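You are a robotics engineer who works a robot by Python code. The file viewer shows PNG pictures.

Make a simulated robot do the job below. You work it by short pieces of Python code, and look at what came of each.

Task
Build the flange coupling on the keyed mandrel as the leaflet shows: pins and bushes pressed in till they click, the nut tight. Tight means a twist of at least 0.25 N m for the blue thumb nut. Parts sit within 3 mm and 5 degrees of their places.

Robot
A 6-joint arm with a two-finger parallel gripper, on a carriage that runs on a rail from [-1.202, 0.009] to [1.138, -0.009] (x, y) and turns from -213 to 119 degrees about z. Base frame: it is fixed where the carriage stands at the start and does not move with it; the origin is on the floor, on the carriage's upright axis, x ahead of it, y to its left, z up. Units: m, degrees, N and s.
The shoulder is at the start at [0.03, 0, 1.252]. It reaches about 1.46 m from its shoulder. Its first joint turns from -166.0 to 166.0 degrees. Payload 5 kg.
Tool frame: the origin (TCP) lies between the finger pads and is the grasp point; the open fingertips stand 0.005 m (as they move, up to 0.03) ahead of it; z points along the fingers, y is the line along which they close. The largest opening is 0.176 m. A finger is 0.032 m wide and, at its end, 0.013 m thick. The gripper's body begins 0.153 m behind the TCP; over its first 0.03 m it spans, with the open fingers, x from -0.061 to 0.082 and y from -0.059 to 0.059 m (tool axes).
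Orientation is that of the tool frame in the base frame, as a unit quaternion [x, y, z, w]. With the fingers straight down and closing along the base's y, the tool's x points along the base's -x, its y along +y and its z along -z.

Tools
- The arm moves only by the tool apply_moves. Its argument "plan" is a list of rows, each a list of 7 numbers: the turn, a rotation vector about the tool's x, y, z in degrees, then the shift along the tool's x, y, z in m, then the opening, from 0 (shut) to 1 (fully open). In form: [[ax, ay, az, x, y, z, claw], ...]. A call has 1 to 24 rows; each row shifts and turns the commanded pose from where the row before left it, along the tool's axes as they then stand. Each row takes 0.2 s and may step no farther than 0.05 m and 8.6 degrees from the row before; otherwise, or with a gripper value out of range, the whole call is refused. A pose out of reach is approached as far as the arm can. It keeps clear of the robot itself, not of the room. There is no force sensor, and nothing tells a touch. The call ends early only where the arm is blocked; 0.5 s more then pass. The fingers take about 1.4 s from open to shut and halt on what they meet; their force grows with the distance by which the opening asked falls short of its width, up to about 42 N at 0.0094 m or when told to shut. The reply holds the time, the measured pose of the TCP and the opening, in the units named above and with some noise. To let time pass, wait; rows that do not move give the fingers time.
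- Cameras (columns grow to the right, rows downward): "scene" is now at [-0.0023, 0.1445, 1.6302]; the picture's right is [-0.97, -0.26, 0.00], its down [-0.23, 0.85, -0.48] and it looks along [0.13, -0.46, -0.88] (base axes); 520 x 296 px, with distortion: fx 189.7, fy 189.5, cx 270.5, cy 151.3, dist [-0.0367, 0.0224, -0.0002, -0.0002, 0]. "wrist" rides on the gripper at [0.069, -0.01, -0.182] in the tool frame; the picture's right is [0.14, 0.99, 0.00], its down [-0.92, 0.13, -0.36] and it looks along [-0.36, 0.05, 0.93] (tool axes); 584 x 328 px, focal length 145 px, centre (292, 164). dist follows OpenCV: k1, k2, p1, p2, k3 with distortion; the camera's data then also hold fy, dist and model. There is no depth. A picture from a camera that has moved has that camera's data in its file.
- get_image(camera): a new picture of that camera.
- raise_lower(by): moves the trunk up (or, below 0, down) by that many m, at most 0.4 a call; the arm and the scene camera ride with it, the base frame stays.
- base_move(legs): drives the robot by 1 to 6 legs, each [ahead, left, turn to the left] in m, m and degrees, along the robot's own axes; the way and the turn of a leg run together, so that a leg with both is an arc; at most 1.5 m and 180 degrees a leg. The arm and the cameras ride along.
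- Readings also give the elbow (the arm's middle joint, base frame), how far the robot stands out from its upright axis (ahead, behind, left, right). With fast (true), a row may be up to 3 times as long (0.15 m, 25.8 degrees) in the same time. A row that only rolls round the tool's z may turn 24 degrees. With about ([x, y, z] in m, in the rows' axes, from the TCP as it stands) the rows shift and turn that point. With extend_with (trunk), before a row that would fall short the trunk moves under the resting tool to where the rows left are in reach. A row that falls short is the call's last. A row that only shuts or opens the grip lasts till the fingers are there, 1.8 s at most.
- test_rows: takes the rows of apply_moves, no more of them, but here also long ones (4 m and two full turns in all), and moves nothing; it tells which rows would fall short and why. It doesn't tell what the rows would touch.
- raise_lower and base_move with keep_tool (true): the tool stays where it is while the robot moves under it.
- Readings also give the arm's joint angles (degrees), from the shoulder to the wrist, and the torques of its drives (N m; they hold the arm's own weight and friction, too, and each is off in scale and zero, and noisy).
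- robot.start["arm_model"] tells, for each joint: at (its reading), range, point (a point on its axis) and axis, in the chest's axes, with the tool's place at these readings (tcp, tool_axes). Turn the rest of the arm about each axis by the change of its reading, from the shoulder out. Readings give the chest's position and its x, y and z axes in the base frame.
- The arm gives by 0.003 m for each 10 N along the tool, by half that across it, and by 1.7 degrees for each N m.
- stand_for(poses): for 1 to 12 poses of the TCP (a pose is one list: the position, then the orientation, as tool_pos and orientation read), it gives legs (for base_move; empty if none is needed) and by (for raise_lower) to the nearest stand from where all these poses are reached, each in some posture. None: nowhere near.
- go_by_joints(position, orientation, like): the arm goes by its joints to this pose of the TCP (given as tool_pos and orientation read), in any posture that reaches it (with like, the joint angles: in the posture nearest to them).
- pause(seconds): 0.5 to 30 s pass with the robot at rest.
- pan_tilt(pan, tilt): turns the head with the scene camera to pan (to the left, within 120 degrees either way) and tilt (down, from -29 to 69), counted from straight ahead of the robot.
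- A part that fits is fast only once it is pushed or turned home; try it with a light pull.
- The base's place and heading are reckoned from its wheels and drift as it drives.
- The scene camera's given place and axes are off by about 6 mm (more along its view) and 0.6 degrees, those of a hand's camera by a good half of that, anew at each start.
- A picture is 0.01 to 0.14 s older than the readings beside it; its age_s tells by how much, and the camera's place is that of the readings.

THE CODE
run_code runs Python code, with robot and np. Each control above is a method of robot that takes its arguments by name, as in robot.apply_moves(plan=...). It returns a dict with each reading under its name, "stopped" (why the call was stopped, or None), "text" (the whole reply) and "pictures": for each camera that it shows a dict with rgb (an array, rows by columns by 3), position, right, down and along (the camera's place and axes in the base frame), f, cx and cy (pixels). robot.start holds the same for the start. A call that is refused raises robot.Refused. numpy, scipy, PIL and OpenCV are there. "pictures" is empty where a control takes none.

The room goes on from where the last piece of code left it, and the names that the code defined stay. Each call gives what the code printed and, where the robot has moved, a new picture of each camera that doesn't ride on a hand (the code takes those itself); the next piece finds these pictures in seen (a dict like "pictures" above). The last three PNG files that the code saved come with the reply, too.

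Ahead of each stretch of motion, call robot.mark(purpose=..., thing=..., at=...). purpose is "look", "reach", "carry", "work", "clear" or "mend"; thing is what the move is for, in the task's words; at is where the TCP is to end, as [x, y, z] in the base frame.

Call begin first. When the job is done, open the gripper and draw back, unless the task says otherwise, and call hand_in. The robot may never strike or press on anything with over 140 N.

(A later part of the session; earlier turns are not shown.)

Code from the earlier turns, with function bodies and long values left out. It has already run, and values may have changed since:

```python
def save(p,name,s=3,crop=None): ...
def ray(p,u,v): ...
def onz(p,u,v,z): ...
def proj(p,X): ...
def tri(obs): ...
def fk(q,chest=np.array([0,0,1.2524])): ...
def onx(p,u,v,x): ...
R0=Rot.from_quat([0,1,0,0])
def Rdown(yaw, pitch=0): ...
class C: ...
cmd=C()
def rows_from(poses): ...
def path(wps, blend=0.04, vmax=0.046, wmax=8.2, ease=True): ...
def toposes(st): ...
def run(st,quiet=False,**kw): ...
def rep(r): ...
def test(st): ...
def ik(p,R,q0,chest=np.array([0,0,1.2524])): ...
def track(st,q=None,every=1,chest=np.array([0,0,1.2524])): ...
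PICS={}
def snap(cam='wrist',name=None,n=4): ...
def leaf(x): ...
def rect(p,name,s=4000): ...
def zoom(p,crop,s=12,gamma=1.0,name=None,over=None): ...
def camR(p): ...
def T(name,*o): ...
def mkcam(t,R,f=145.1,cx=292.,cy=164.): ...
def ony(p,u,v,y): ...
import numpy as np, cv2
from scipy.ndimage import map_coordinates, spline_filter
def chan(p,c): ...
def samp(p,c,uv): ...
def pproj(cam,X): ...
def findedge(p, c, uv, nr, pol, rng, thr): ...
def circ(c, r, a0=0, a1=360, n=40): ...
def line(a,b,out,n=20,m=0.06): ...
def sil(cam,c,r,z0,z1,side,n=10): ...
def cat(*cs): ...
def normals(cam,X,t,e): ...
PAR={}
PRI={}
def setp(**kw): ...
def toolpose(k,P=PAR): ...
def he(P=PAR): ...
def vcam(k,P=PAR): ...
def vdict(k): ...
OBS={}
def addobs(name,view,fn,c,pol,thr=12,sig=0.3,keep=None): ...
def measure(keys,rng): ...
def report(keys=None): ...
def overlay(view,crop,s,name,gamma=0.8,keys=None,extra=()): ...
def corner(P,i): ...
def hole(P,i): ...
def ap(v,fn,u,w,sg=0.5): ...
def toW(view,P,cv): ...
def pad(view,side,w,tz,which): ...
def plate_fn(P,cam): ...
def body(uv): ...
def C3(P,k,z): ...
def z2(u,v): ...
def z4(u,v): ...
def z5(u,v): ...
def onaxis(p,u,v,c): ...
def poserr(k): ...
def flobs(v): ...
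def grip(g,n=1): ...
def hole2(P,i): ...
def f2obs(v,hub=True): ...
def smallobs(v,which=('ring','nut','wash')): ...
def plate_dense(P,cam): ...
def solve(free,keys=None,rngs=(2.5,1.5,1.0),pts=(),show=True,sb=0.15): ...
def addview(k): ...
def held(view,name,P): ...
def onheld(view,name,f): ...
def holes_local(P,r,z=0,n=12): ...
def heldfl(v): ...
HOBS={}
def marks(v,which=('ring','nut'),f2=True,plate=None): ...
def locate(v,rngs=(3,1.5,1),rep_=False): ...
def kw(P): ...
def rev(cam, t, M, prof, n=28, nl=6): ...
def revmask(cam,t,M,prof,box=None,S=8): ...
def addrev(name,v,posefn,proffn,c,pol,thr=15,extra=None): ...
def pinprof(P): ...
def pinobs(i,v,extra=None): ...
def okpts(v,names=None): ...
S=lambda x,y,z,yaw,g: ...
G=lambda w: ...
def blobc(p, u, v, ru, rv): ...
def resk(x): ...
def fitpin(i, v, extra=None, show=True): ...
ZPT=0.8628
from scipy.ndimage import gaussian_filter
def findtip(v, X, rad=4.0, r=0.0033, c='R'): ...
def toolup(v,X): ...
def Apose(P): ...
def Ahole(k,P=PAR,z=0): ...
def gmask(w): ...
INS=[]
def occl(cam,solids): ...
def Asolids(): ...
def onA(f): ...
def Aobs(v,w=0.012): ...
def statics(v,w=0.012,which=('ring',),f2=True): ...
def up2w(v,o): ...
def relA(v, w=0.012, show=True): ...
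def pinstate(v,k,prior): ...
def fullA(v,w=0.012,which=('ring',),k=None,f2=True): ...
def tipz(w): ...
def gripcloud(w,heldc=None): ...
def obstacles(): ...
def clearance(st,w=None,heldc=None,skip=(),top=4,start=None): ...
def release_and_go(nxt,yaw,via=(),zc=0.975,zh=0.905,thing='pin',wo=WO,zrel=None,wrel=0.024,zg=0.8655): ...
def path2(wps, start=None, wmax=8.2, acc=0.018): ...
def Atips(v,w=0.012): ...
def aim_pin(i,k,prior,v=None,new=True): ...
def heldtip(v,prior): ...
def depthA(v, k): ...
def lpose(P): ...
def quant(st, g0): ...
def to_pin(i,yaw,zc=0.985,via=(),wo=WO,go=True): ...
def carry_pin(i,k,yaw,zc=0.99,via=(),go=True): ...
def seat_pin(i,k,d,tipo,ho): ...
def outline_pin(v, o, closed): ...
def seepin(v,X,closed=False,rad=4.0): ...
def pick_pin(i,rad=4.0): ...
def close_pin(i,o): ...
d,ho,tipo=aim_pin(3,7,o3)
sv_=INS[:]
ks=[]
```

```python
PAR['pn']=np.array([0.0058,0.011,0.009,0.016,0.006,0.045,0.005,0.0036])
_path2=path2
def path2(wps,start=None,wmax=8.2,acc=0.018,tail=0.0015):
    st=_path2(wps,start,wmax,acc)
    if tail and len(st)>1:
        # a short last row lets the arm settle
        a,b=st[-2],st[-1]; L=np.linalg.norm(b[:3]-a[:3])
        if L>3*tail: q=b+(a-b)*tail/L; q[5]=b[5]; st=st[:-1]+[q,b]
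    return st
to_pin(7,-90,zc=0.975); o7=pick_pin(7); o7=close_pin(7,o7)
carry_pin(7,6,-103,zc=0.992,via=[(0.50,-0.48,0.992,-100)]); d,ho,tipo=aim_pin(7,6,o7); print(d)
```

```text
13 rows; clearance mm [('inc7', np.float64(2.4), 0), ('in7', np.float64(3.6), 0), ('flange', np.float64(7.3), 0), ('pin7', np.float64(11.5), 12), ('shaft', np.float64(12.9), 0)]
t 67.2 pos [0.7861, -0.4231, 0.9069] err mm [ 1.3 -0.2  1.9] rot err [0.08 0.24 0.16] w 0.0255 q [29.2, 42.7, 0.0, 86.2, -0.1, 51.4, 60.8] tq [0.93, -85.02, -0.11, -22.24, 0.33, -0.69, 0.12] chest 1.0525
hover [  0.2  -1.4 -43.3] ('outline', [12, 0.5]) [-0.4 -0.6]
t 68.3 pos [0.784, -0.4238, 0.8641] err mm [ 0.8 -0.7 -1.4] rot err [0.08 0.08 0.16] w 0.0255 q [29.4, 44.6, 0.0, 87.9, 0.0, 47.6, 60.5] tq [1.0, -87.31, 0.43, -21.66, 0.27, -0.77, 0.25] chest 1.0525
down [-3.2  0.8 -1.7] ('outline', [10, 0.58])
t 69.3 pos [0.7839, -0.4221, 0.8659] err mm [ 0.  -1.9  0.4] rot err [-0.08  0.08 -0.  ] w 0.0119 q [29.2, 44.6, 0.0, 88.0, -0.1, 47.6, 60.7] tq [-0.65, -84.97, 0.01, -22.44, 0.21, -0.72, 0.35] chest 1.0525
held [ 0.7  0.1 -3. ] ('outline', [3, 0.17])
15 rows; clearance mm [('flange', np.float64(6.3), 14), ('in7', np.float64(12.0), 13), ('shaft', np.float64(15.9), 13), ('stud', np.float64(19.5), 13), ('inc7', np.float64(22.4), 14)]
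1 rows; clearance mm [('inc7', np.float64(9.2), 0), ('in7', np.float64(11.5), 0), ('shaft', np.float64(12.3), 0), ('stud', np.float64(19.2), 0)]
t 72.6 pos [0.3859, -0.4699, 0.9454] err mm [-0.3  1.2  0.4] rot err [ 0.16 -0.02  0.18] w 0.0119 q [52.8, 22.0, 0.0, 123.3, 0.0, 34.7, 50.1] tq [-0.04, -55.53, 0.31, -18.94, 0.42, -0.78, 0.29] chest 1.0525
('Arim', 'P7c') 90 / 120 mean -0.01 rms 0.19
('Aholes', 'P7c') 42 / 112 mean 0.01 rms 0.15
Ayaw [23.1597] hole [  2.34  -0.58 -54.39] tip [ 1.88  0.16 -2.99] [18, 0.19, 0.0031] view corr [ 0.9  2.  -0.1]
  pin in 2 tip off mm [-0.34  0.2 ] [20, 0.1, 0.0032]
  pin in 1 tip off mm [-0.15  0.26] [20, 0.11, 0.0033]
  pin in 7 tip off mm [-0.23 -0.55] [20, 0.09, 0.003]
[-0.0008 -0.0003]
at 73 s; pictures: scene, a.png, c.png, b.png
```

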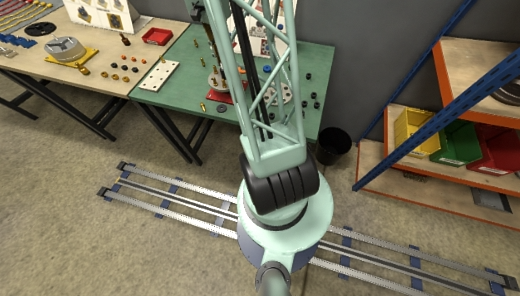

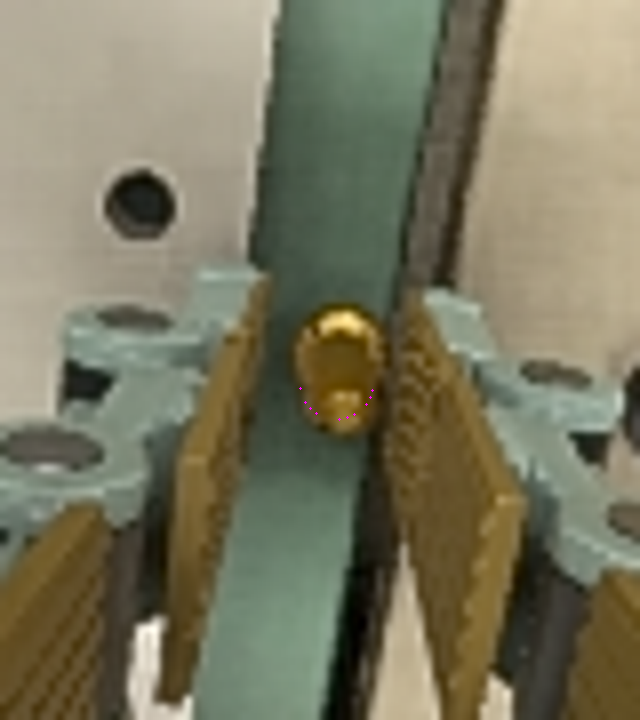

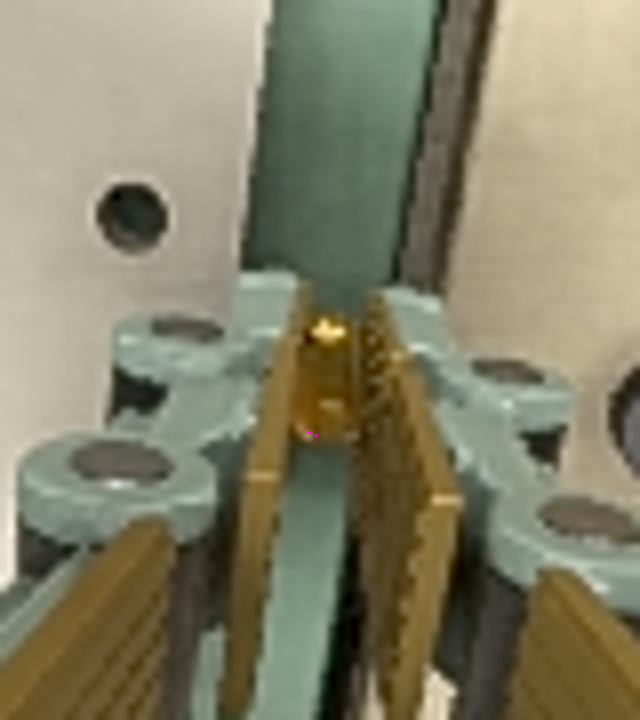

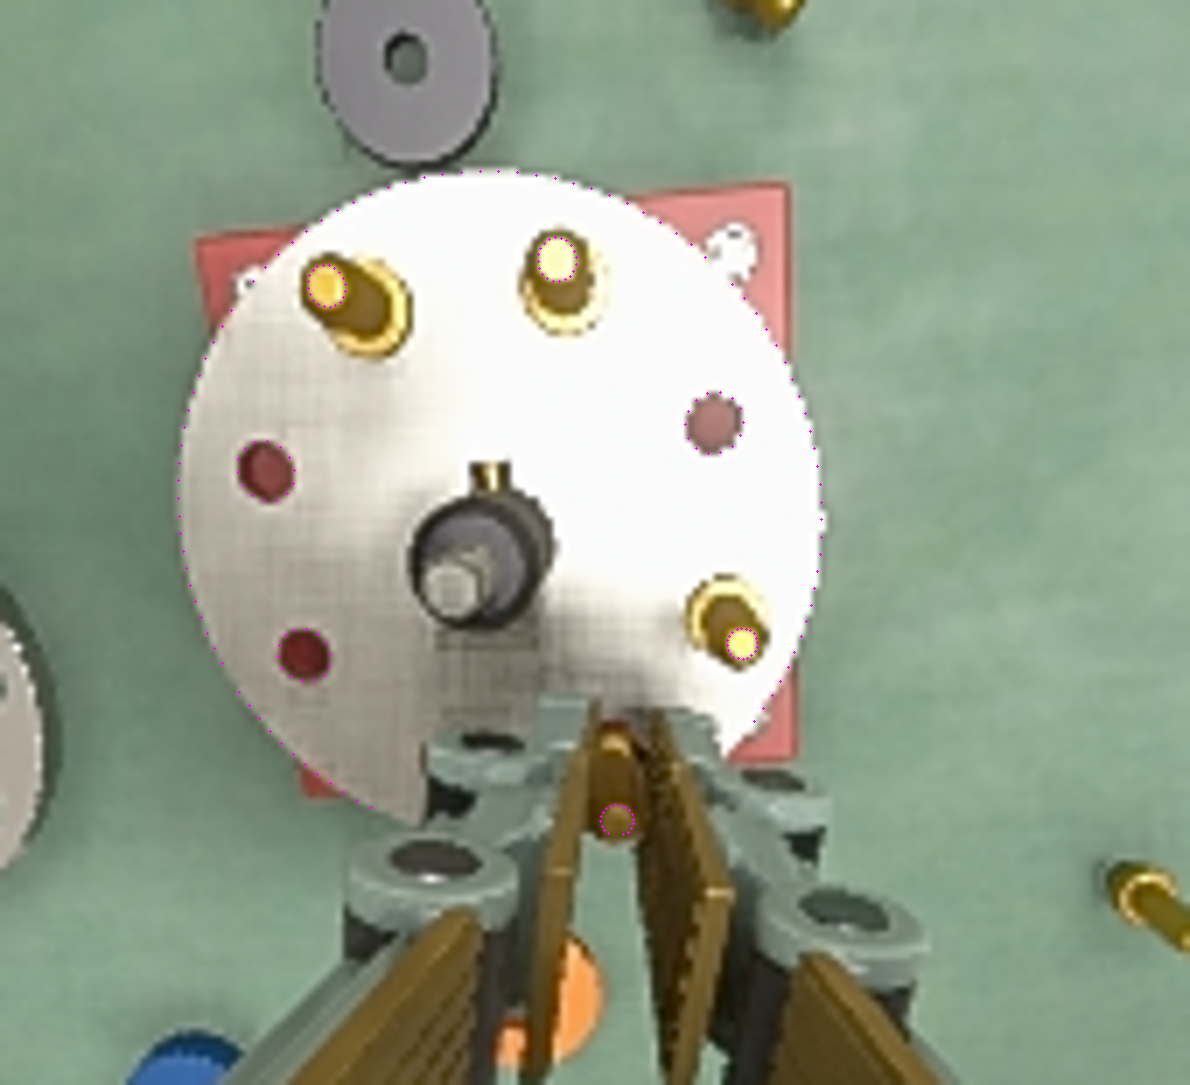

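```python
seat_pin(7,6,d*0.8,tipo,ho)
cam=vcam('P7a'); uv=pproj(cam,Apose(PAR)[0]); print(uv); save(PICS['P7a'],'a.png',3)
```

```text
seat aim 0.9268
t 74.0 pos [0.3853, -0.4713, 0.9307] err mm [-0.3  0.   3.9] rot err [ 0.07 -0.09  0.18] w 0.0119 q [53.0, 23.1, 0.0, 123.9, 0.1, 33.1, 49.8] tq [1.48, -47.3, 0.6, -17.1, 0.07, -0.98, 0.08] chest 1.0526
t 75.2 pos [0.3848, -0.4711, 0.927] err mm [-0.8  0.2 11.7] rot err [ 0.07 -0.09  0.18] w 0.0114 q [52.9, 23.4, 0.0, 124.0, 0.0, 32.5, 49.9] tq [1.5, -33.09, 0.18, -12.96, -0.17, -2.44, 0.18] chest 1.0525
t 76.3 pos [0.385, -0.4706, 0.9304] err mm [-0.6  0.7 -0.1] rot err [ 0.32 -0.04  0.09] w 0.0114 q [53.0, 23.1, 0.0, 123.8, 0.3, 33.3, 49.7] tq [1.24, -63.43, 0.42, -22.8, 0.09, -2.01, 0.24] chest 1.0526
press: top over face 34.14 [  1.4   0.2 -37.1] [ 0.1906 -0.0714]  pull: 34.68 [  1.4   0.2 -37.7] [-1.185  -0.3735] (array([ 0.0027,  0.0005, -0.003 ]), [20, 0.23, 0.003])
[-33.168  113.6521]
at 76 s; pictures: scene, a.png
```

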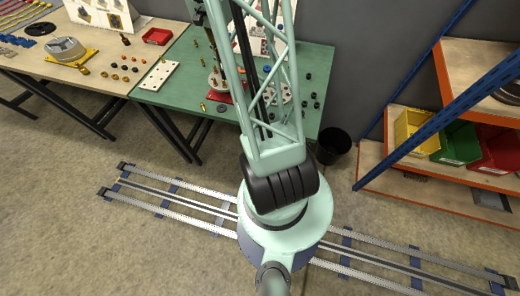

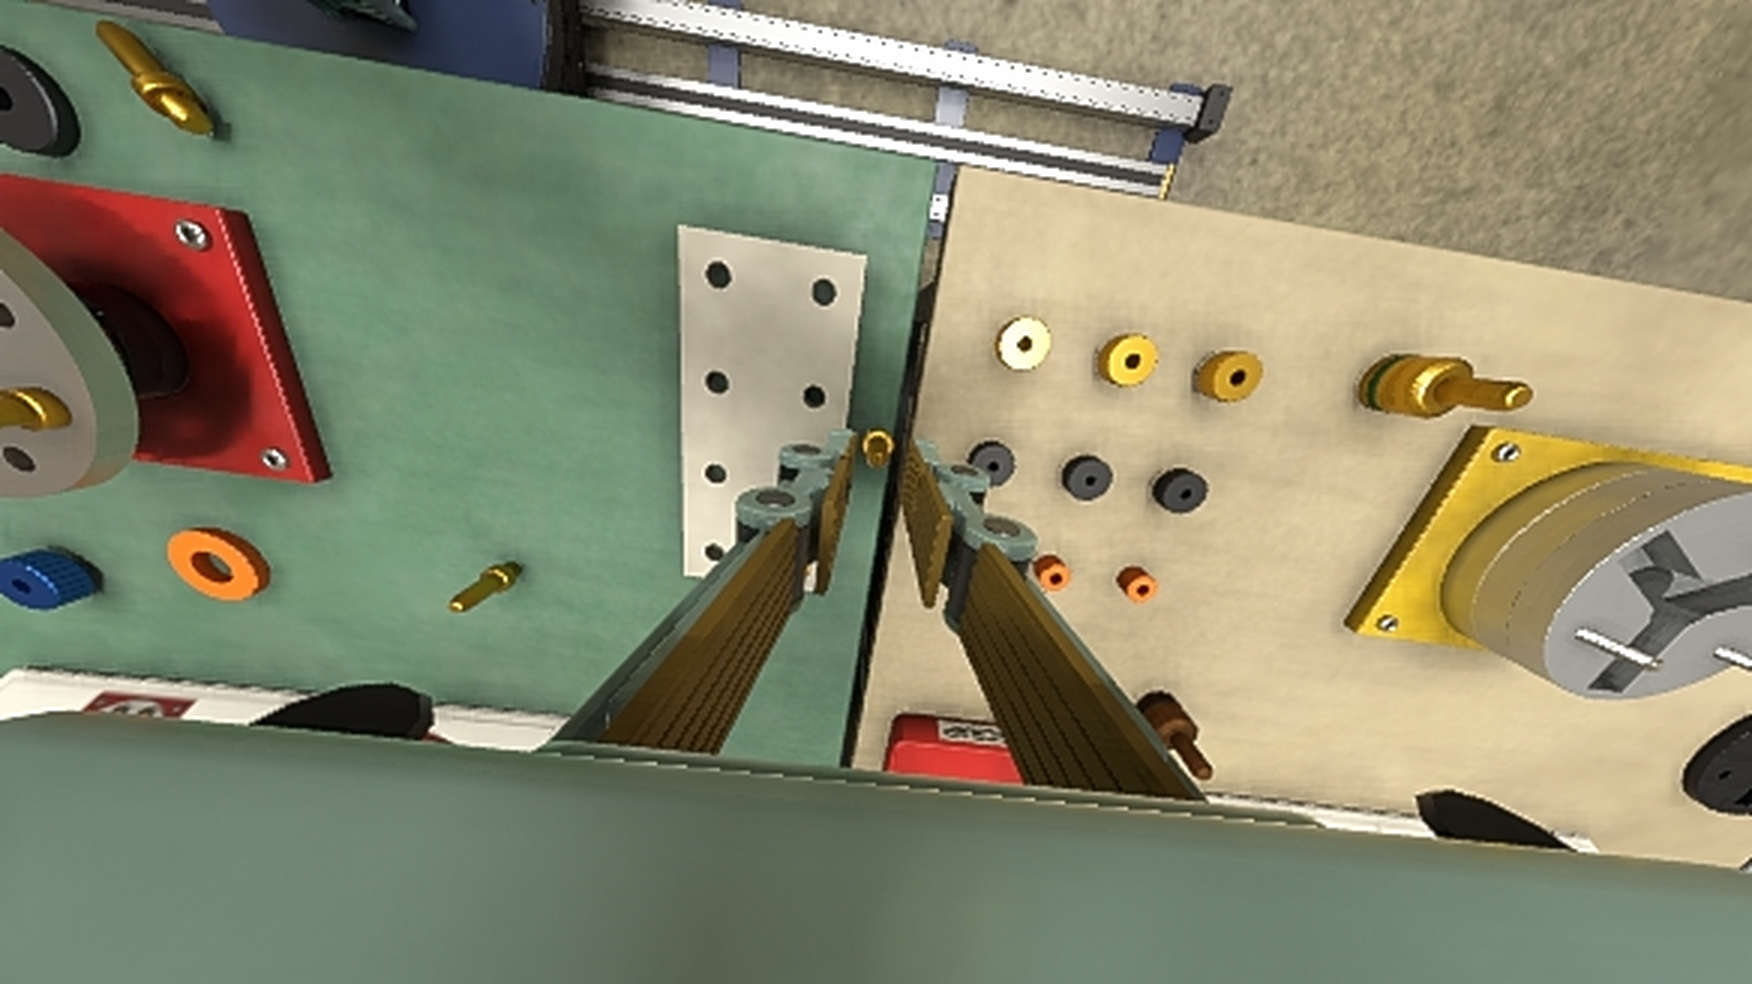

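```python
def tmpl_pin(v,o,rng=0.004,closed=False):
    p=PICS[v]; im=p['f32']; Y=np.clip((im[...,0]-im[...,2])/(im[...,0]+im[...,2]+10),0.15,0.6)
    t,R=toolpose(v); M=(R*R0.inv()).as_matrix(); cam=vcam(v); c=pproj(cam,t+M@o); box=np.r_[np.floor(c)-[14,20],np.floor(c)+[14,10]].astype(int)
    U,V=np.meshgrid(np.arange(box[0],box[2],0.5)+.25,np.arange(box[1],box[3],0.5)+.25); uv=np.stack([U.ravel(),V.ravel()],-1)
    ins=revmask(cam,t+M@(o-[0,0,0.0448]),M,pinprof(PAR))(uv).reshape(U.shape).astype(np.float32)
    k=gaussian_filter(ins,1.0)-gaussian_filter(ins,3.0)
    J=np.stack([pproj(cam,t+M@(o+e-[0,0,.015]))-pproj(cam,t+M@(o-[0,0,.015])) for e in (np.array([.001,0,0]),np.array([0,.001,0]))],1)
    best=(-9,)
    for dx in np.arange(-rng,rng+1e-9,0.0002):
        for dy in ([0] if closed else np.arange(-rng,rng+1e-9,0.0002)):
            sh=J@np.array([dx,dy])*1000; sc=(map_coordinates(Y,[V+sh[1]-.5,U+sh[0]-.5],order=1)*k).sum()
            if sc>best[0]: best=(sc,dx,dy)
    o=o+[best[1],best[2],0]; X,tt,e=rev(cam,t+M@(o-[0,0,0.0448]),M,pinprof(PAR)); p['okp']=[pproj(cam,X)[::2]]
    return o,round(float(best[0]),1)
for v,o,cl in [('P8a',[-.0002,.0002,-.0483],0),('P8b',[.0019,.0047,-.0034],0),('P8c',[-.0002,.0002,-.0038],0),('P5a',[.0022,.0002,-.0432],0),('P5b',[-.0003,-.0001,-.0037],0),('P4a',[.0016,-.0005,-.0438],0),('P4b',[-.0006,.0016,-.0045],0),('P3a',[.0002,.0006,-.0432],0),('P3b',[0,-.0002,-.0027],0),('P7a',[0,0,-.0433],0),('P7b',[0,0,-.0017],0),('P8d',[-.0002,.0001,-.0037],1),('P3g',[0,.0001,-.0029],1),('P7g',[0.0019,.0001,-.003],1)]:
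    r=tmpl_pin(v,np.array(o),closed=cl); print(v,np.array(o)*1000,np.round(r[0]*1000,2),r[1:])
```

```text
P8a [ -0.2   0.2 -48.3] [ -0.8   1.4 -48.3] (12.9,)
P8b [ 1.9  4.7 -3.4] [ 1.3  5.7 -3.4] (16.4,)
P8c [-0.2  0.2 -3.8] [-0.6  0.4 -3.8] (14.9,)
P5a [  2.2   0.2 -43.2] [  2.6  -0.2 -43.2] (14.0,)
P5b [-0.3 -0.1 -3.7] [-0.7  0.3 -3.7] (17.0,)
P4a [  1.6  -0.5 -43.8] [  0.6  -1.9 -43.8] (14.7,)
P4b [-0.6  1.6 -4.5] [-1.   1.2 -4.5] (19.0,)
P3a [  0.2   0.6 -43.2] [ -0.4   0.8 -43.2] (15.4,)
P3b [ 0.  -0.2 -2.7] [ 0.4 -0.6 -2.7] (21.6,)
P7a [  0.    0.  -43.3] [  1.8   2.2 -43.3] (12.7,)
P7b [ 0.   0.  -1.7] [ 0.   2.4 -1.7] (17.5,)
P8d [-0.2  0.1 -3.7] [ 0.8  0.1 -3.7] (8.4,)
P3g [ 0.   0.1 -2.9] [ 0.4  0.1 -2.9] (13.1,)
P7g [ 1.9  0.1 -3. ] [ 2.3  0.1 -3. ] (11.6,)
at 76 s; pictures: none, as the robot has not moved
```

```python
def tipfit(v,X,thr=8):
    p=PICS[v]; cam=vcam(v); setp(_tip=X[:2],_tr=0.0032); PRI['_tr']=(np.array([0.0032]),0.0003)
    addobs('_tip',v,lambda P,cam:circ([*P['_tip'],X[2]],P['_tr'][0],n=20),'R',-1,thr); k=('_tip',v)
    try: solve(['_tip','_tr'],[k],(1.5,1,0.8),show=False)
    finally: o=OBS.pop(k)
    return np.array([*PAR['_tip'],X[2]]),int(o['ok'].sum()),round(float(np.sqrt((o['_r']**2).mean())*0.3),2),[pproj(cam,o['fn'](PAR,cam)[0])[o['ok']]]
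def seepin(v,X,closed=False,rad=4.0):
    o0=toolup(v,X)
    if closed: o0[1]=0.0001
    ot,sc=tmpl_pin(v,o0,0.004,closed); Xt=toolpose(v)[0]+up2w(v,ot); Xt[2]=X[2]
    try:
        Y,n_,rms,okp=tipfit(v,Xt); o=toolup(v,Y)
        if n_>=17 and rms<0.27 and np.linalg.norm(o-ot)<0.0022 and (not closed or abs(o[1])<0.001): PICS[v]['okp']=okp; return o,('tip',n_,rms,np.round(ot*1000,1))
    except Exception as e: n_,rms=0,9
    if closed: ot[0]-=0.0005
    return ot,('outline',sc,n_,rms)
for v,z in (('P7a',ZPT),('P7b',ZPT),('P3b',ZPT)):
    i=int(v[1]); print(v,seepin(v,np.array([*PAR[f'pin{i}'],z])))
to_pin(6,-125,zc=0.985,via=[(0.47,-0.50,0.985,-108)]); o6=pick_pin(6)
```

```text
P7a (array([ 0.0014,  0.0021, -0.0433]), ('outline', 12.9, 15, 0.25))
P7b (array([-0.0001,  0.0021, -0.0017]), ('tip', 17, 0.13, array([-0.2,  2.2, -1.7])))
P3b (array([ 0.0005, -0.0007, -0.0027]), ('outline', 21.5, 19, 0.27))
14 rows; clearance mm [('in6', np.float64(3.5), 0), ('inc6', np.float64(3.5), 0), ('flange', np.float64(8.5), 0), ('inc7', np.float64(10.0), 0), ('pin6', np.float64(11.5), 13)]
t 80.3 pos [0.7483, -0.5141, 0.9069] err mm [-1.1 -1.2  1.9] rot err [-0.21  0.15  0.03] w 0.0255 q [35.5, 43.9, 0.0, 83.6, -0.3, 52.6, 89.7] tq [1.44, -86.68, 0.04, -23.77, 0.45, -0.65, 0.26] chest 1.0527
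hover [  1.1  -4.6 -43.9] ('outline', 13.2, 13, 0.29) [-5.6 -1. ]
Traceback (most recent call last):
  File "code62", line 20, in <module>
    to_pin(6,-125,zc=0.985,via=[(0.47,-0.50,0.985,-108)]); o6=pick_pin(6)
                                                              ~~~~~~~~^^^
  File "code55", line 11, in pick_pin
    assert np.hypot(*o[:2])<0.005 and np.linalg.norm(X[:2]-PAR[f'pin{i}'])<0.004
           ^^^^^^^^^^^^^^^^^^^^^^^^^^^^^^^^^^^^^^^^^^^^^^^^^^^^^^^^^^^^^^^^^^^^^
AssertionError
at 80 s; pictures: scene
```

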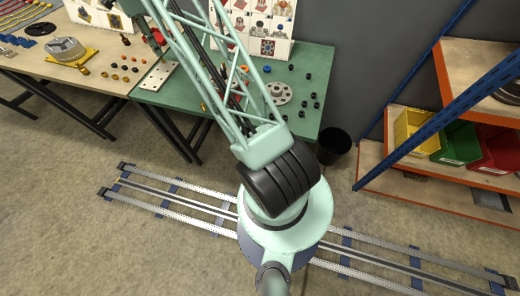

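```python
B=PICS['P6a']; zoom(B,(252,110,332,190),14,0.8,'a.png',B['okp']); save(B,'b.png',3)
```

```text
at 80 s; pictures: a.png, b.png
```

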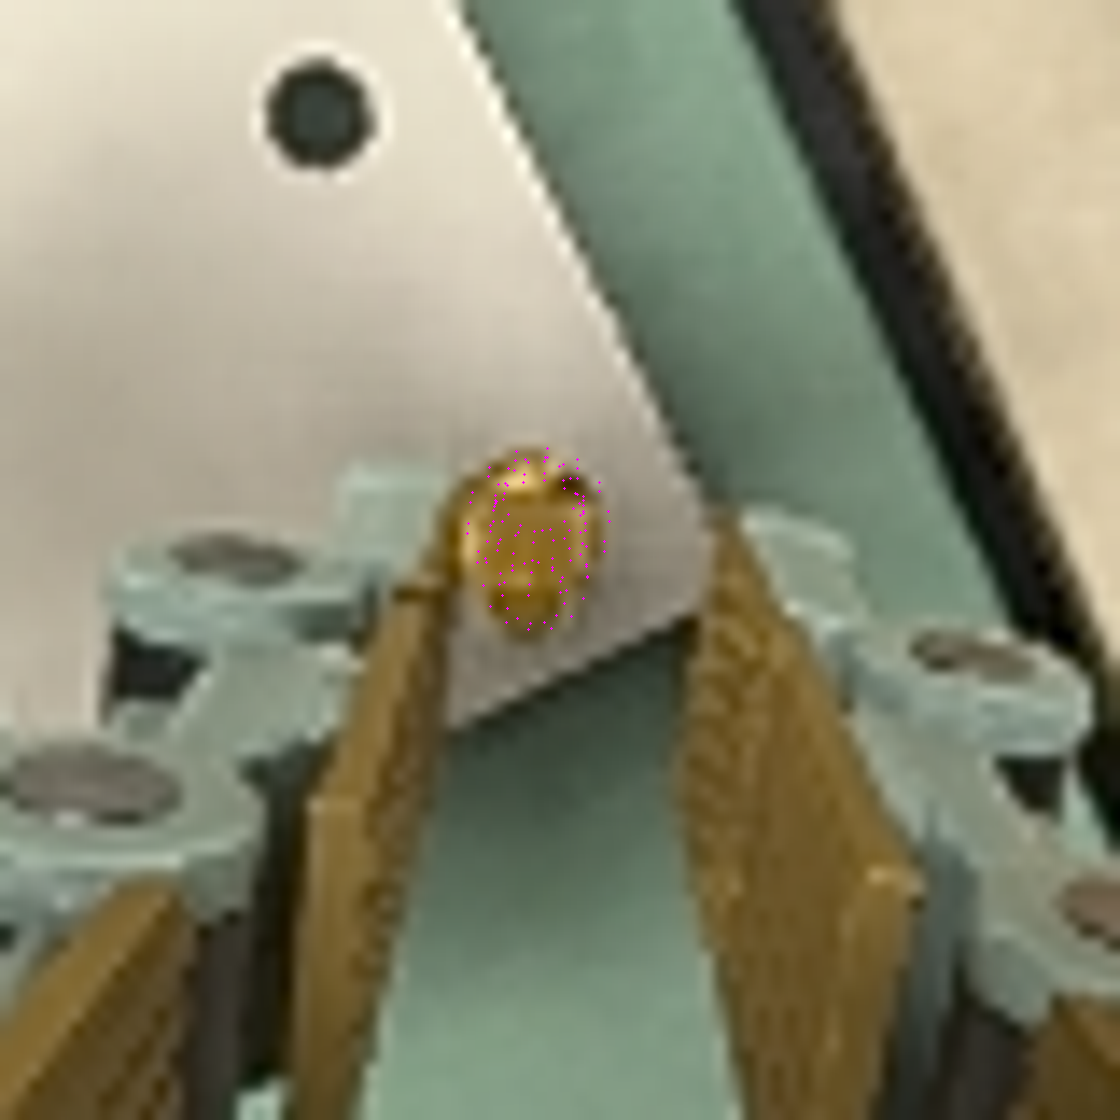

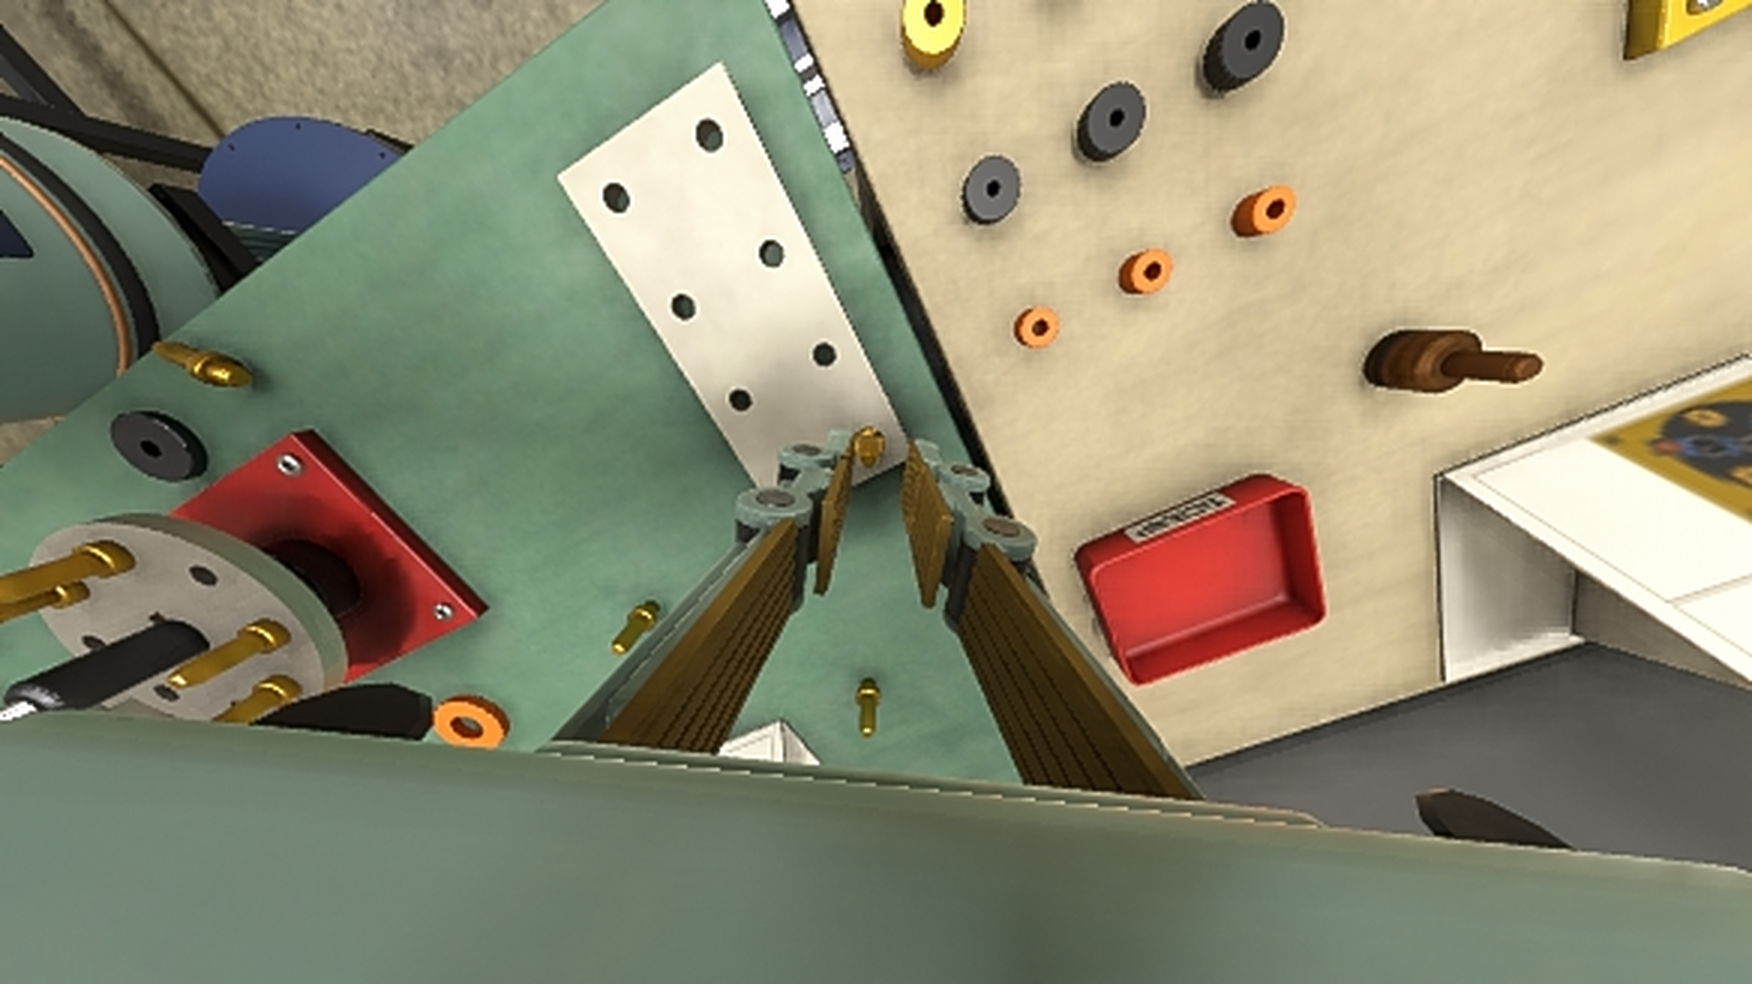

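```python
X,e=tri([(vdict('W6'),130+716/5,1245/5),(vdict('P8a'),981.5/3,160/3),(vdict('P8e'),5+118/12,20+(828-600)/12),(vdict('P6a'),252+527/14,110+610/14)]); print(X,e)
print(tri([(vdict('W6'),130+716/5,1245/5),(vdict('P8e'),5+118/12,20+(828-600)/12),(vdict('P6a'),252+527/14,110+610/14)]))
print('rack',tri([(vdict('W5'),90+1303/5,768/5),(vdict('P6a'),557/3,177/3),(vdict('P7a'),678/3,225/3)]))
zoom(PICS['P6a'],(0,160,130,245),12,0.8,'a.png')
```

```text
[ 0.7439 -0.5107  0.8684] [0.0017, 0.0016, 0.0007, 0.0031]
(array([ 0.7436, -0.5112,  0.8687]), [0.0022, 0.0008, 0.0025])
rack (array([ 0.6709, -0.328 ,  0.8343]), [0.0007, 0.0012, 0.0006])
at 80 s; pictures: a.png
```

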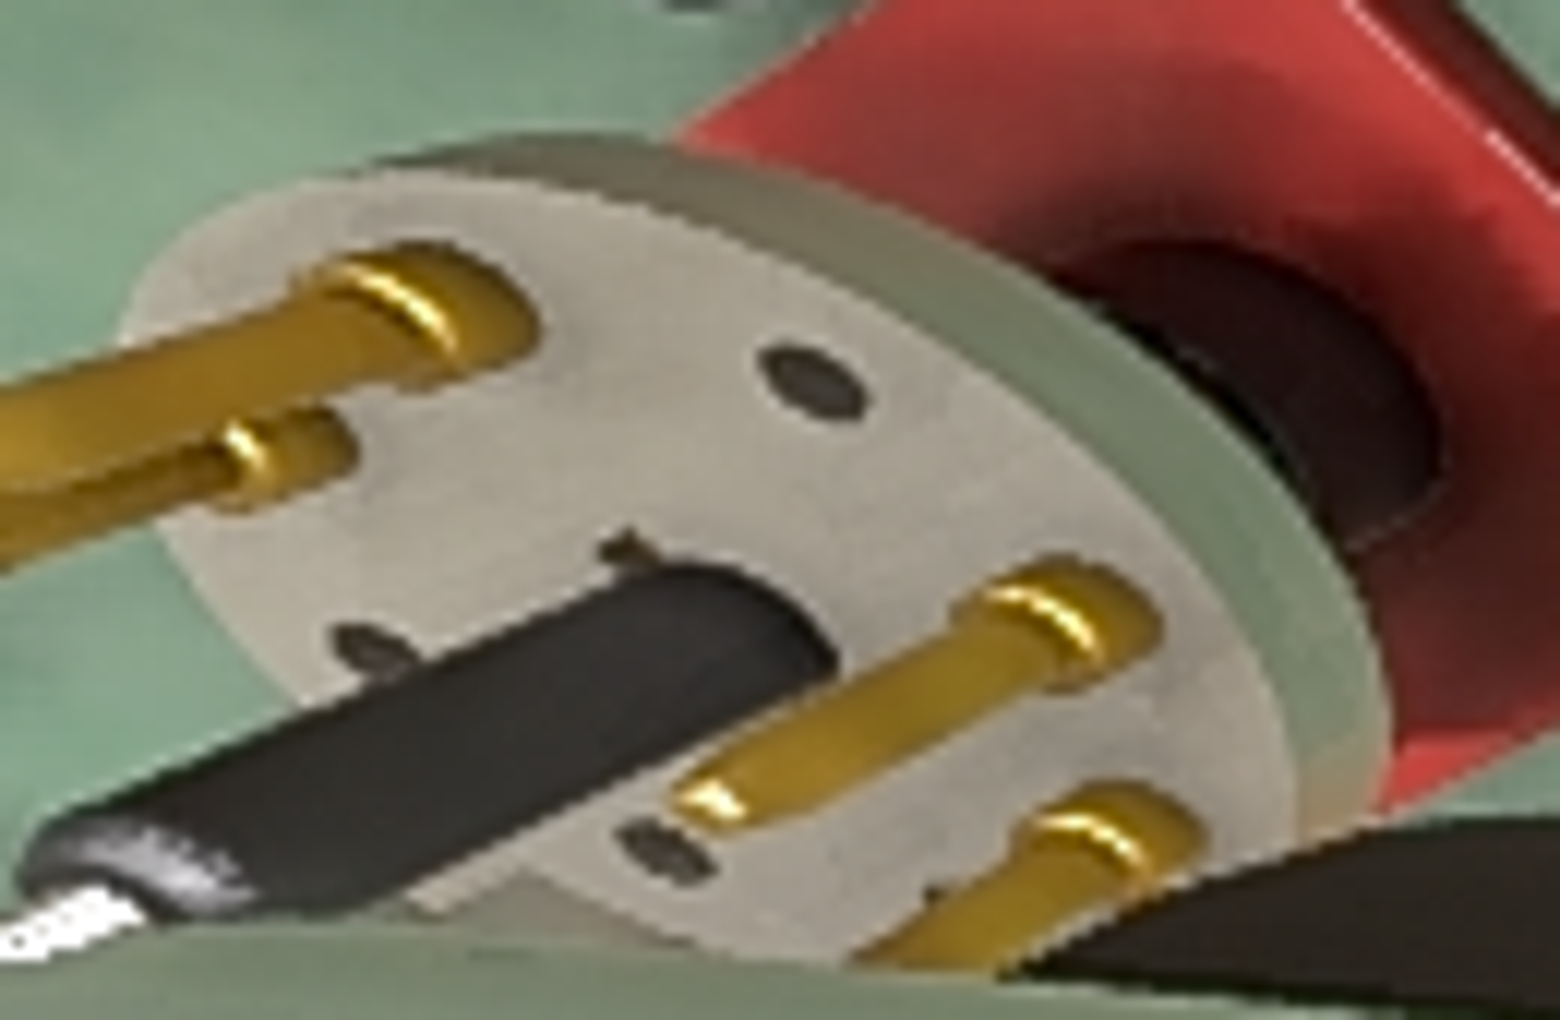

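```python
def pinheights(v,js,w=0.026):
    PRI[v+'t']=(np.zeros(3),0.0015); ks=Aobs(v,w); 
    for k in ks: OBS[k]['thr']=12
    sv=(PAR[v+'t'].copy(),PAR[v+'r'].copy()); solve([v+'t',v+'r','Ayaw'],ks,(4,2,1),show=False); report(ks); print(PAR[v+'t'],PAR['Ayaw'])
    gm=gmask(w); out=[]
    for j in js:
        setp(_dz=0); oth=[s for q,s in zip([None]+INS,Asolids()) if q!=j]
        addrev(f'_s{j}',v,lambda P,j=j:(Ahole(j,P)+[0,0,P['_dz'][0]-0.011],np.eye(3)),lambda P:pinprof(P)[3:],'B',1,20,lambda uv,X,cam,oth=oth:gm(uv)&~occl(cam,oth)(uv)); k=(f'_s{j}',v); OBS[k]['sb']=0.4
        solve(['_dz'],[k],(2,1.2,1),show=False); print('pin in',j,'dz mm',np.round(PAR['_dz']*1000,2),OBS[k]['ok'].sum()); out+=okpts(v,f'_s{j}'); OBS.pop(k)
    out+=okpts(v,'A')
    for k in ks: OBS.pop(k)
    PAR[v+'t'],PAR[v+'r']=sv; return out
ov=pinheights('P6a',INS); zoom(PICS['P6a'],(0,160,130,245),12,0.8,'b.png',ov)
ZPT0=ZPT; ZPT=0.868; DZ=ZPT-ZPT0
v='P6a'; o,q=seepin(v,np.array([0.744,-0.512,ZPT])); X=toolpose(v)[0]+up2w(v,o); print(o,q,X)
tg=cmd.p[:2]+(X[:2]-toolpose(v)[0][:2]); g=cmd.g
st=path2([(*tg,0.900,cmd.yaw,g,0.012,0.003),(*tg,0.8655+DZ,cmd.yaw,g,0.02,0)])
for s in st: s[5]=g
run(st); v='P6b'; B=snap('wrist',v,3); addview(v); o6,q=seepin(v,np.array([*X[:2],ZPT])); print('down',np.round(o6*1000,1),q); zoom(B,(252,110,332,200),8,0.8,'a.png',B['okp'])
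```

```text
('Arim', 'P6a') 68 / 120 mean 0.06 rms 0.18
('Aholes', 'P6a') 36 / 112 mean 0.00 rms 0.14
[ 0.0016  0.003  -0.0006] [22.7521]
pin in 2 dz mm [0.3] 14
pin in 1 dz mm [0.21] 28
pin in 7 dz mm [1.14] 48
pin in 6 dz mm [0.45] 27
[ 0.0007 -0.0057 -0.0387] ('outline', 14.2, 14, 0.33) [ 0.7431 -0.5129  0.868 ]
t 81.6 pos [0.7433, -0.5117, 0.8712] err mm [-0.9 -1.3  0.5] rot err [-0.21  0.15  0.03] w 0.0255 q [35.5, 45.2, 0.0, 85.8, -0.2, 48.9, 89.6] tq [0.6, -87.76, 0.08, -22.3, 0.41, -0.75, 0.16] chest 1.0527
down [ 0.4  0.2 -2.2] ('tip', 17, 0.23, array([ 1.1, -0. , -2.2]))
at 82 s; pictures: scene, b.png, a.png
```

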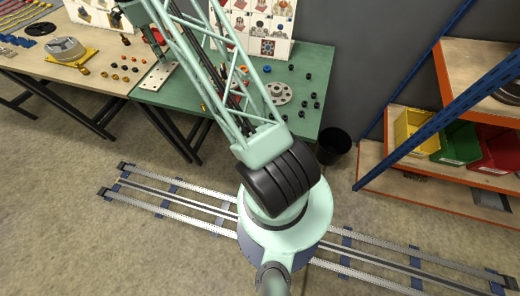

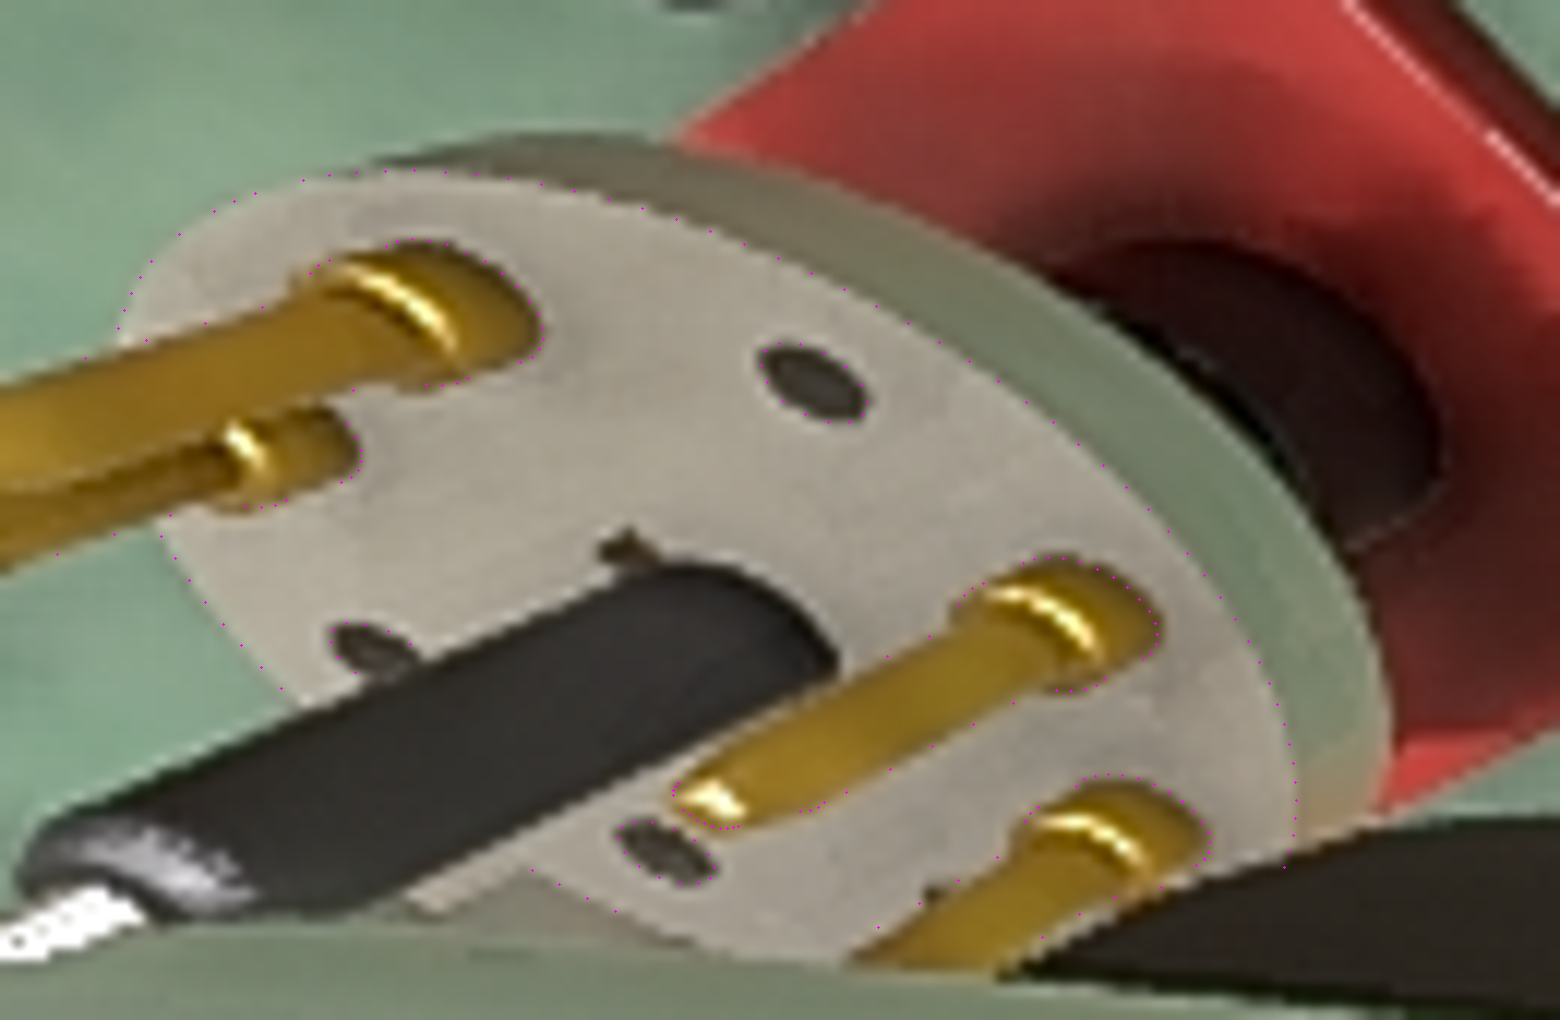

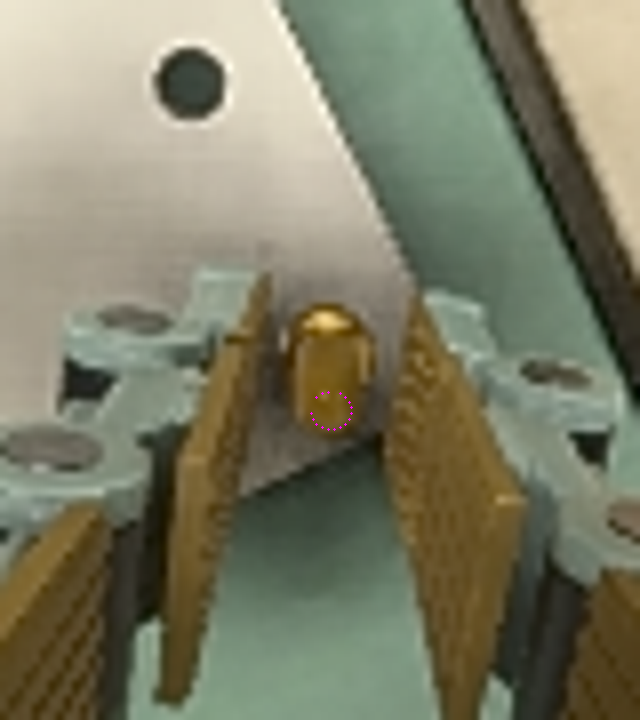

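```python
o6=close_pin(6,o6); ZPT=ZPT0
carry_pin(6,5,-148,zc=0.992,via=[(0.47,-0.505,0.992,-142)]); d,ho,tipo=aim_pin(6,5,o6); print(d)
```

```text
t 82.5 pos [0.7441, -0.5117, 0.8712] err mm [-0.1 -1.3  0.5] rot err [-0.21  0.15  0.03] w 0.012 q [35.5, 45.2, 0.0, 85.7, -0.2, 49.0, 89.6] tq [0.99, -87.73, -0.03, -22.03, 0.31, -0.99, 0.24] chest 1.0527
held [ 0.3  0.1 -3.3] ('outline', 11.1, 10, 0.32)
15 rows; clearance mm [('flange', np.float64(6.3), 14), ('in6', np.float64(12.0), 13), ('shaft', np.float64(16.0), 13), ('stud', np.float64(19.6), 13), ('inc6', np.float64(22.3), 14)]
1 rows; clearance mm [('inc6', np.float64(9.1), 0), ('in6', np.float64(11.5), 0), ('shaft', np.float64(12.4), 0), ('stud', np.float64(19.4), 0)]
t 85.8 pos [0.3468, -0.4721, 0.948] err mm [ 0.6 -0.7  3. ] rot err [-0.06  0.22  0.27] w 0.012 q [56.0, 20.4, 0.0, 125.8, -0.3, 33.8, 92.1] tq [0.05, -50.89, 0.29, -19.25, 0.41, -0.63, 0.22] chest 1.0527
('Arim', 'P6c') 86 / 120 mean -0.10 rms 0.20
('Aholes', 'P6c') 28 / 112 mean 0.04 rms 0.19
Ayaw [22.8304] hole [  2.41  -0.9  -57.36] tip [ 0.35  0.1  -3.31] ('prior', [3, 0.01, 0.0033]) view corr [ 2.4  1.6 -0.3]
  pin in 2 tip off mm [-0.01  0.32] [20, 0.1, 0.0032]
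  pin in 1 tip off mm [-0.06  0.29] [20, 0.13, 0.0033]
  pin in 7 tip off mm [-0.45 -0.64] [20, 0.12, 0.0035]
  pin in 6 tip off mm [-0.37 -1.66] [20, 0.06, 0.0033]
[-0.0024 -0.0003]
at 86 s; pictures: scene, c.png, b.png
```

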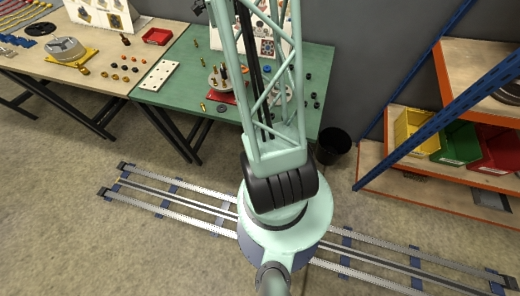

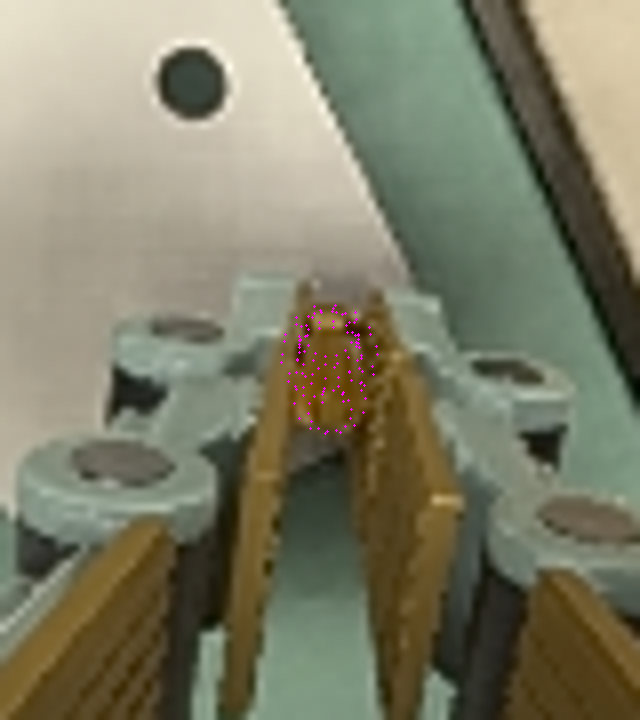

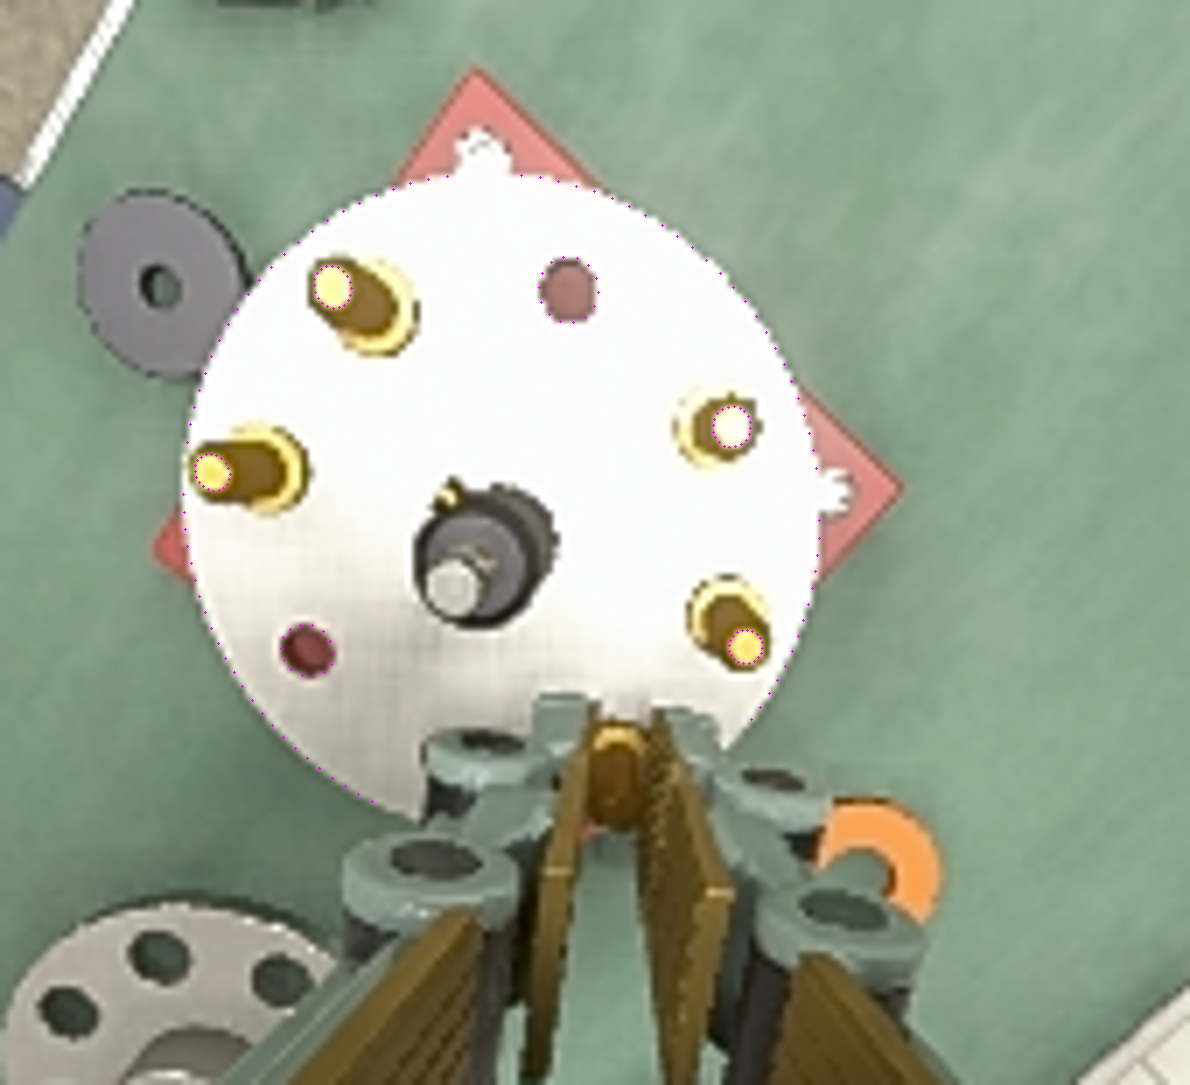

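```python
seat_pin(6,5,d*0.9,tipo,ho)
```

```text
seat aim 0.9257
t 87.1 pos [0.3449, -0.4719, 0.929] err mm [ 0.9 -0.2  3.3] rot err [0.   0.   0.27] w 0.012 q [56.3, 21.8, 0.0, 126.7, 0.1, 31.6, 91.4] tq [1.5, -47.45, 0.41, -16.07, -0.37, -0.85, 0.13] chest 1.0527
t 88.3 pos [0.3436, -0.4722, 0.9259] err mm [-0.4 -0.5 11.7] rot err [ 0.03 -0.11  0.16] w 0.0118 q [56.4, 22.0, 0.0, 126.8, 0.3, 31.1, 91.2] tq [2.95, -31.99, 1.28, -10.08, -0.17, -1.09, 0.11] chest 1.0528
t 89.0 pos [0.3422, -0.4722, 0.9261] err mm [-1.8 -0.5 -3.3] rot err [ 0.32 -0.27 -0.06] w 0.0118 q [56.6, 21.9, 0.0, 126.8, 0.6, 31.4, 90.9] tq [0.9, -59.51, -0.07, -20.38, -0.01, -0.98, 0.36] chest 1.0524
press: top over face 33.42 [  0.7   0.1 -36.7] [ 0.5428 -0.0078]  pull: 33.8 [  0.7   0.2 -37.1] [0.2093 0.158 ] (array([ 0.0004,  0.0001, -0.0033]), ('prior', [4, 0.03, 0.0033]))
at 89 s; pictures: scene
```

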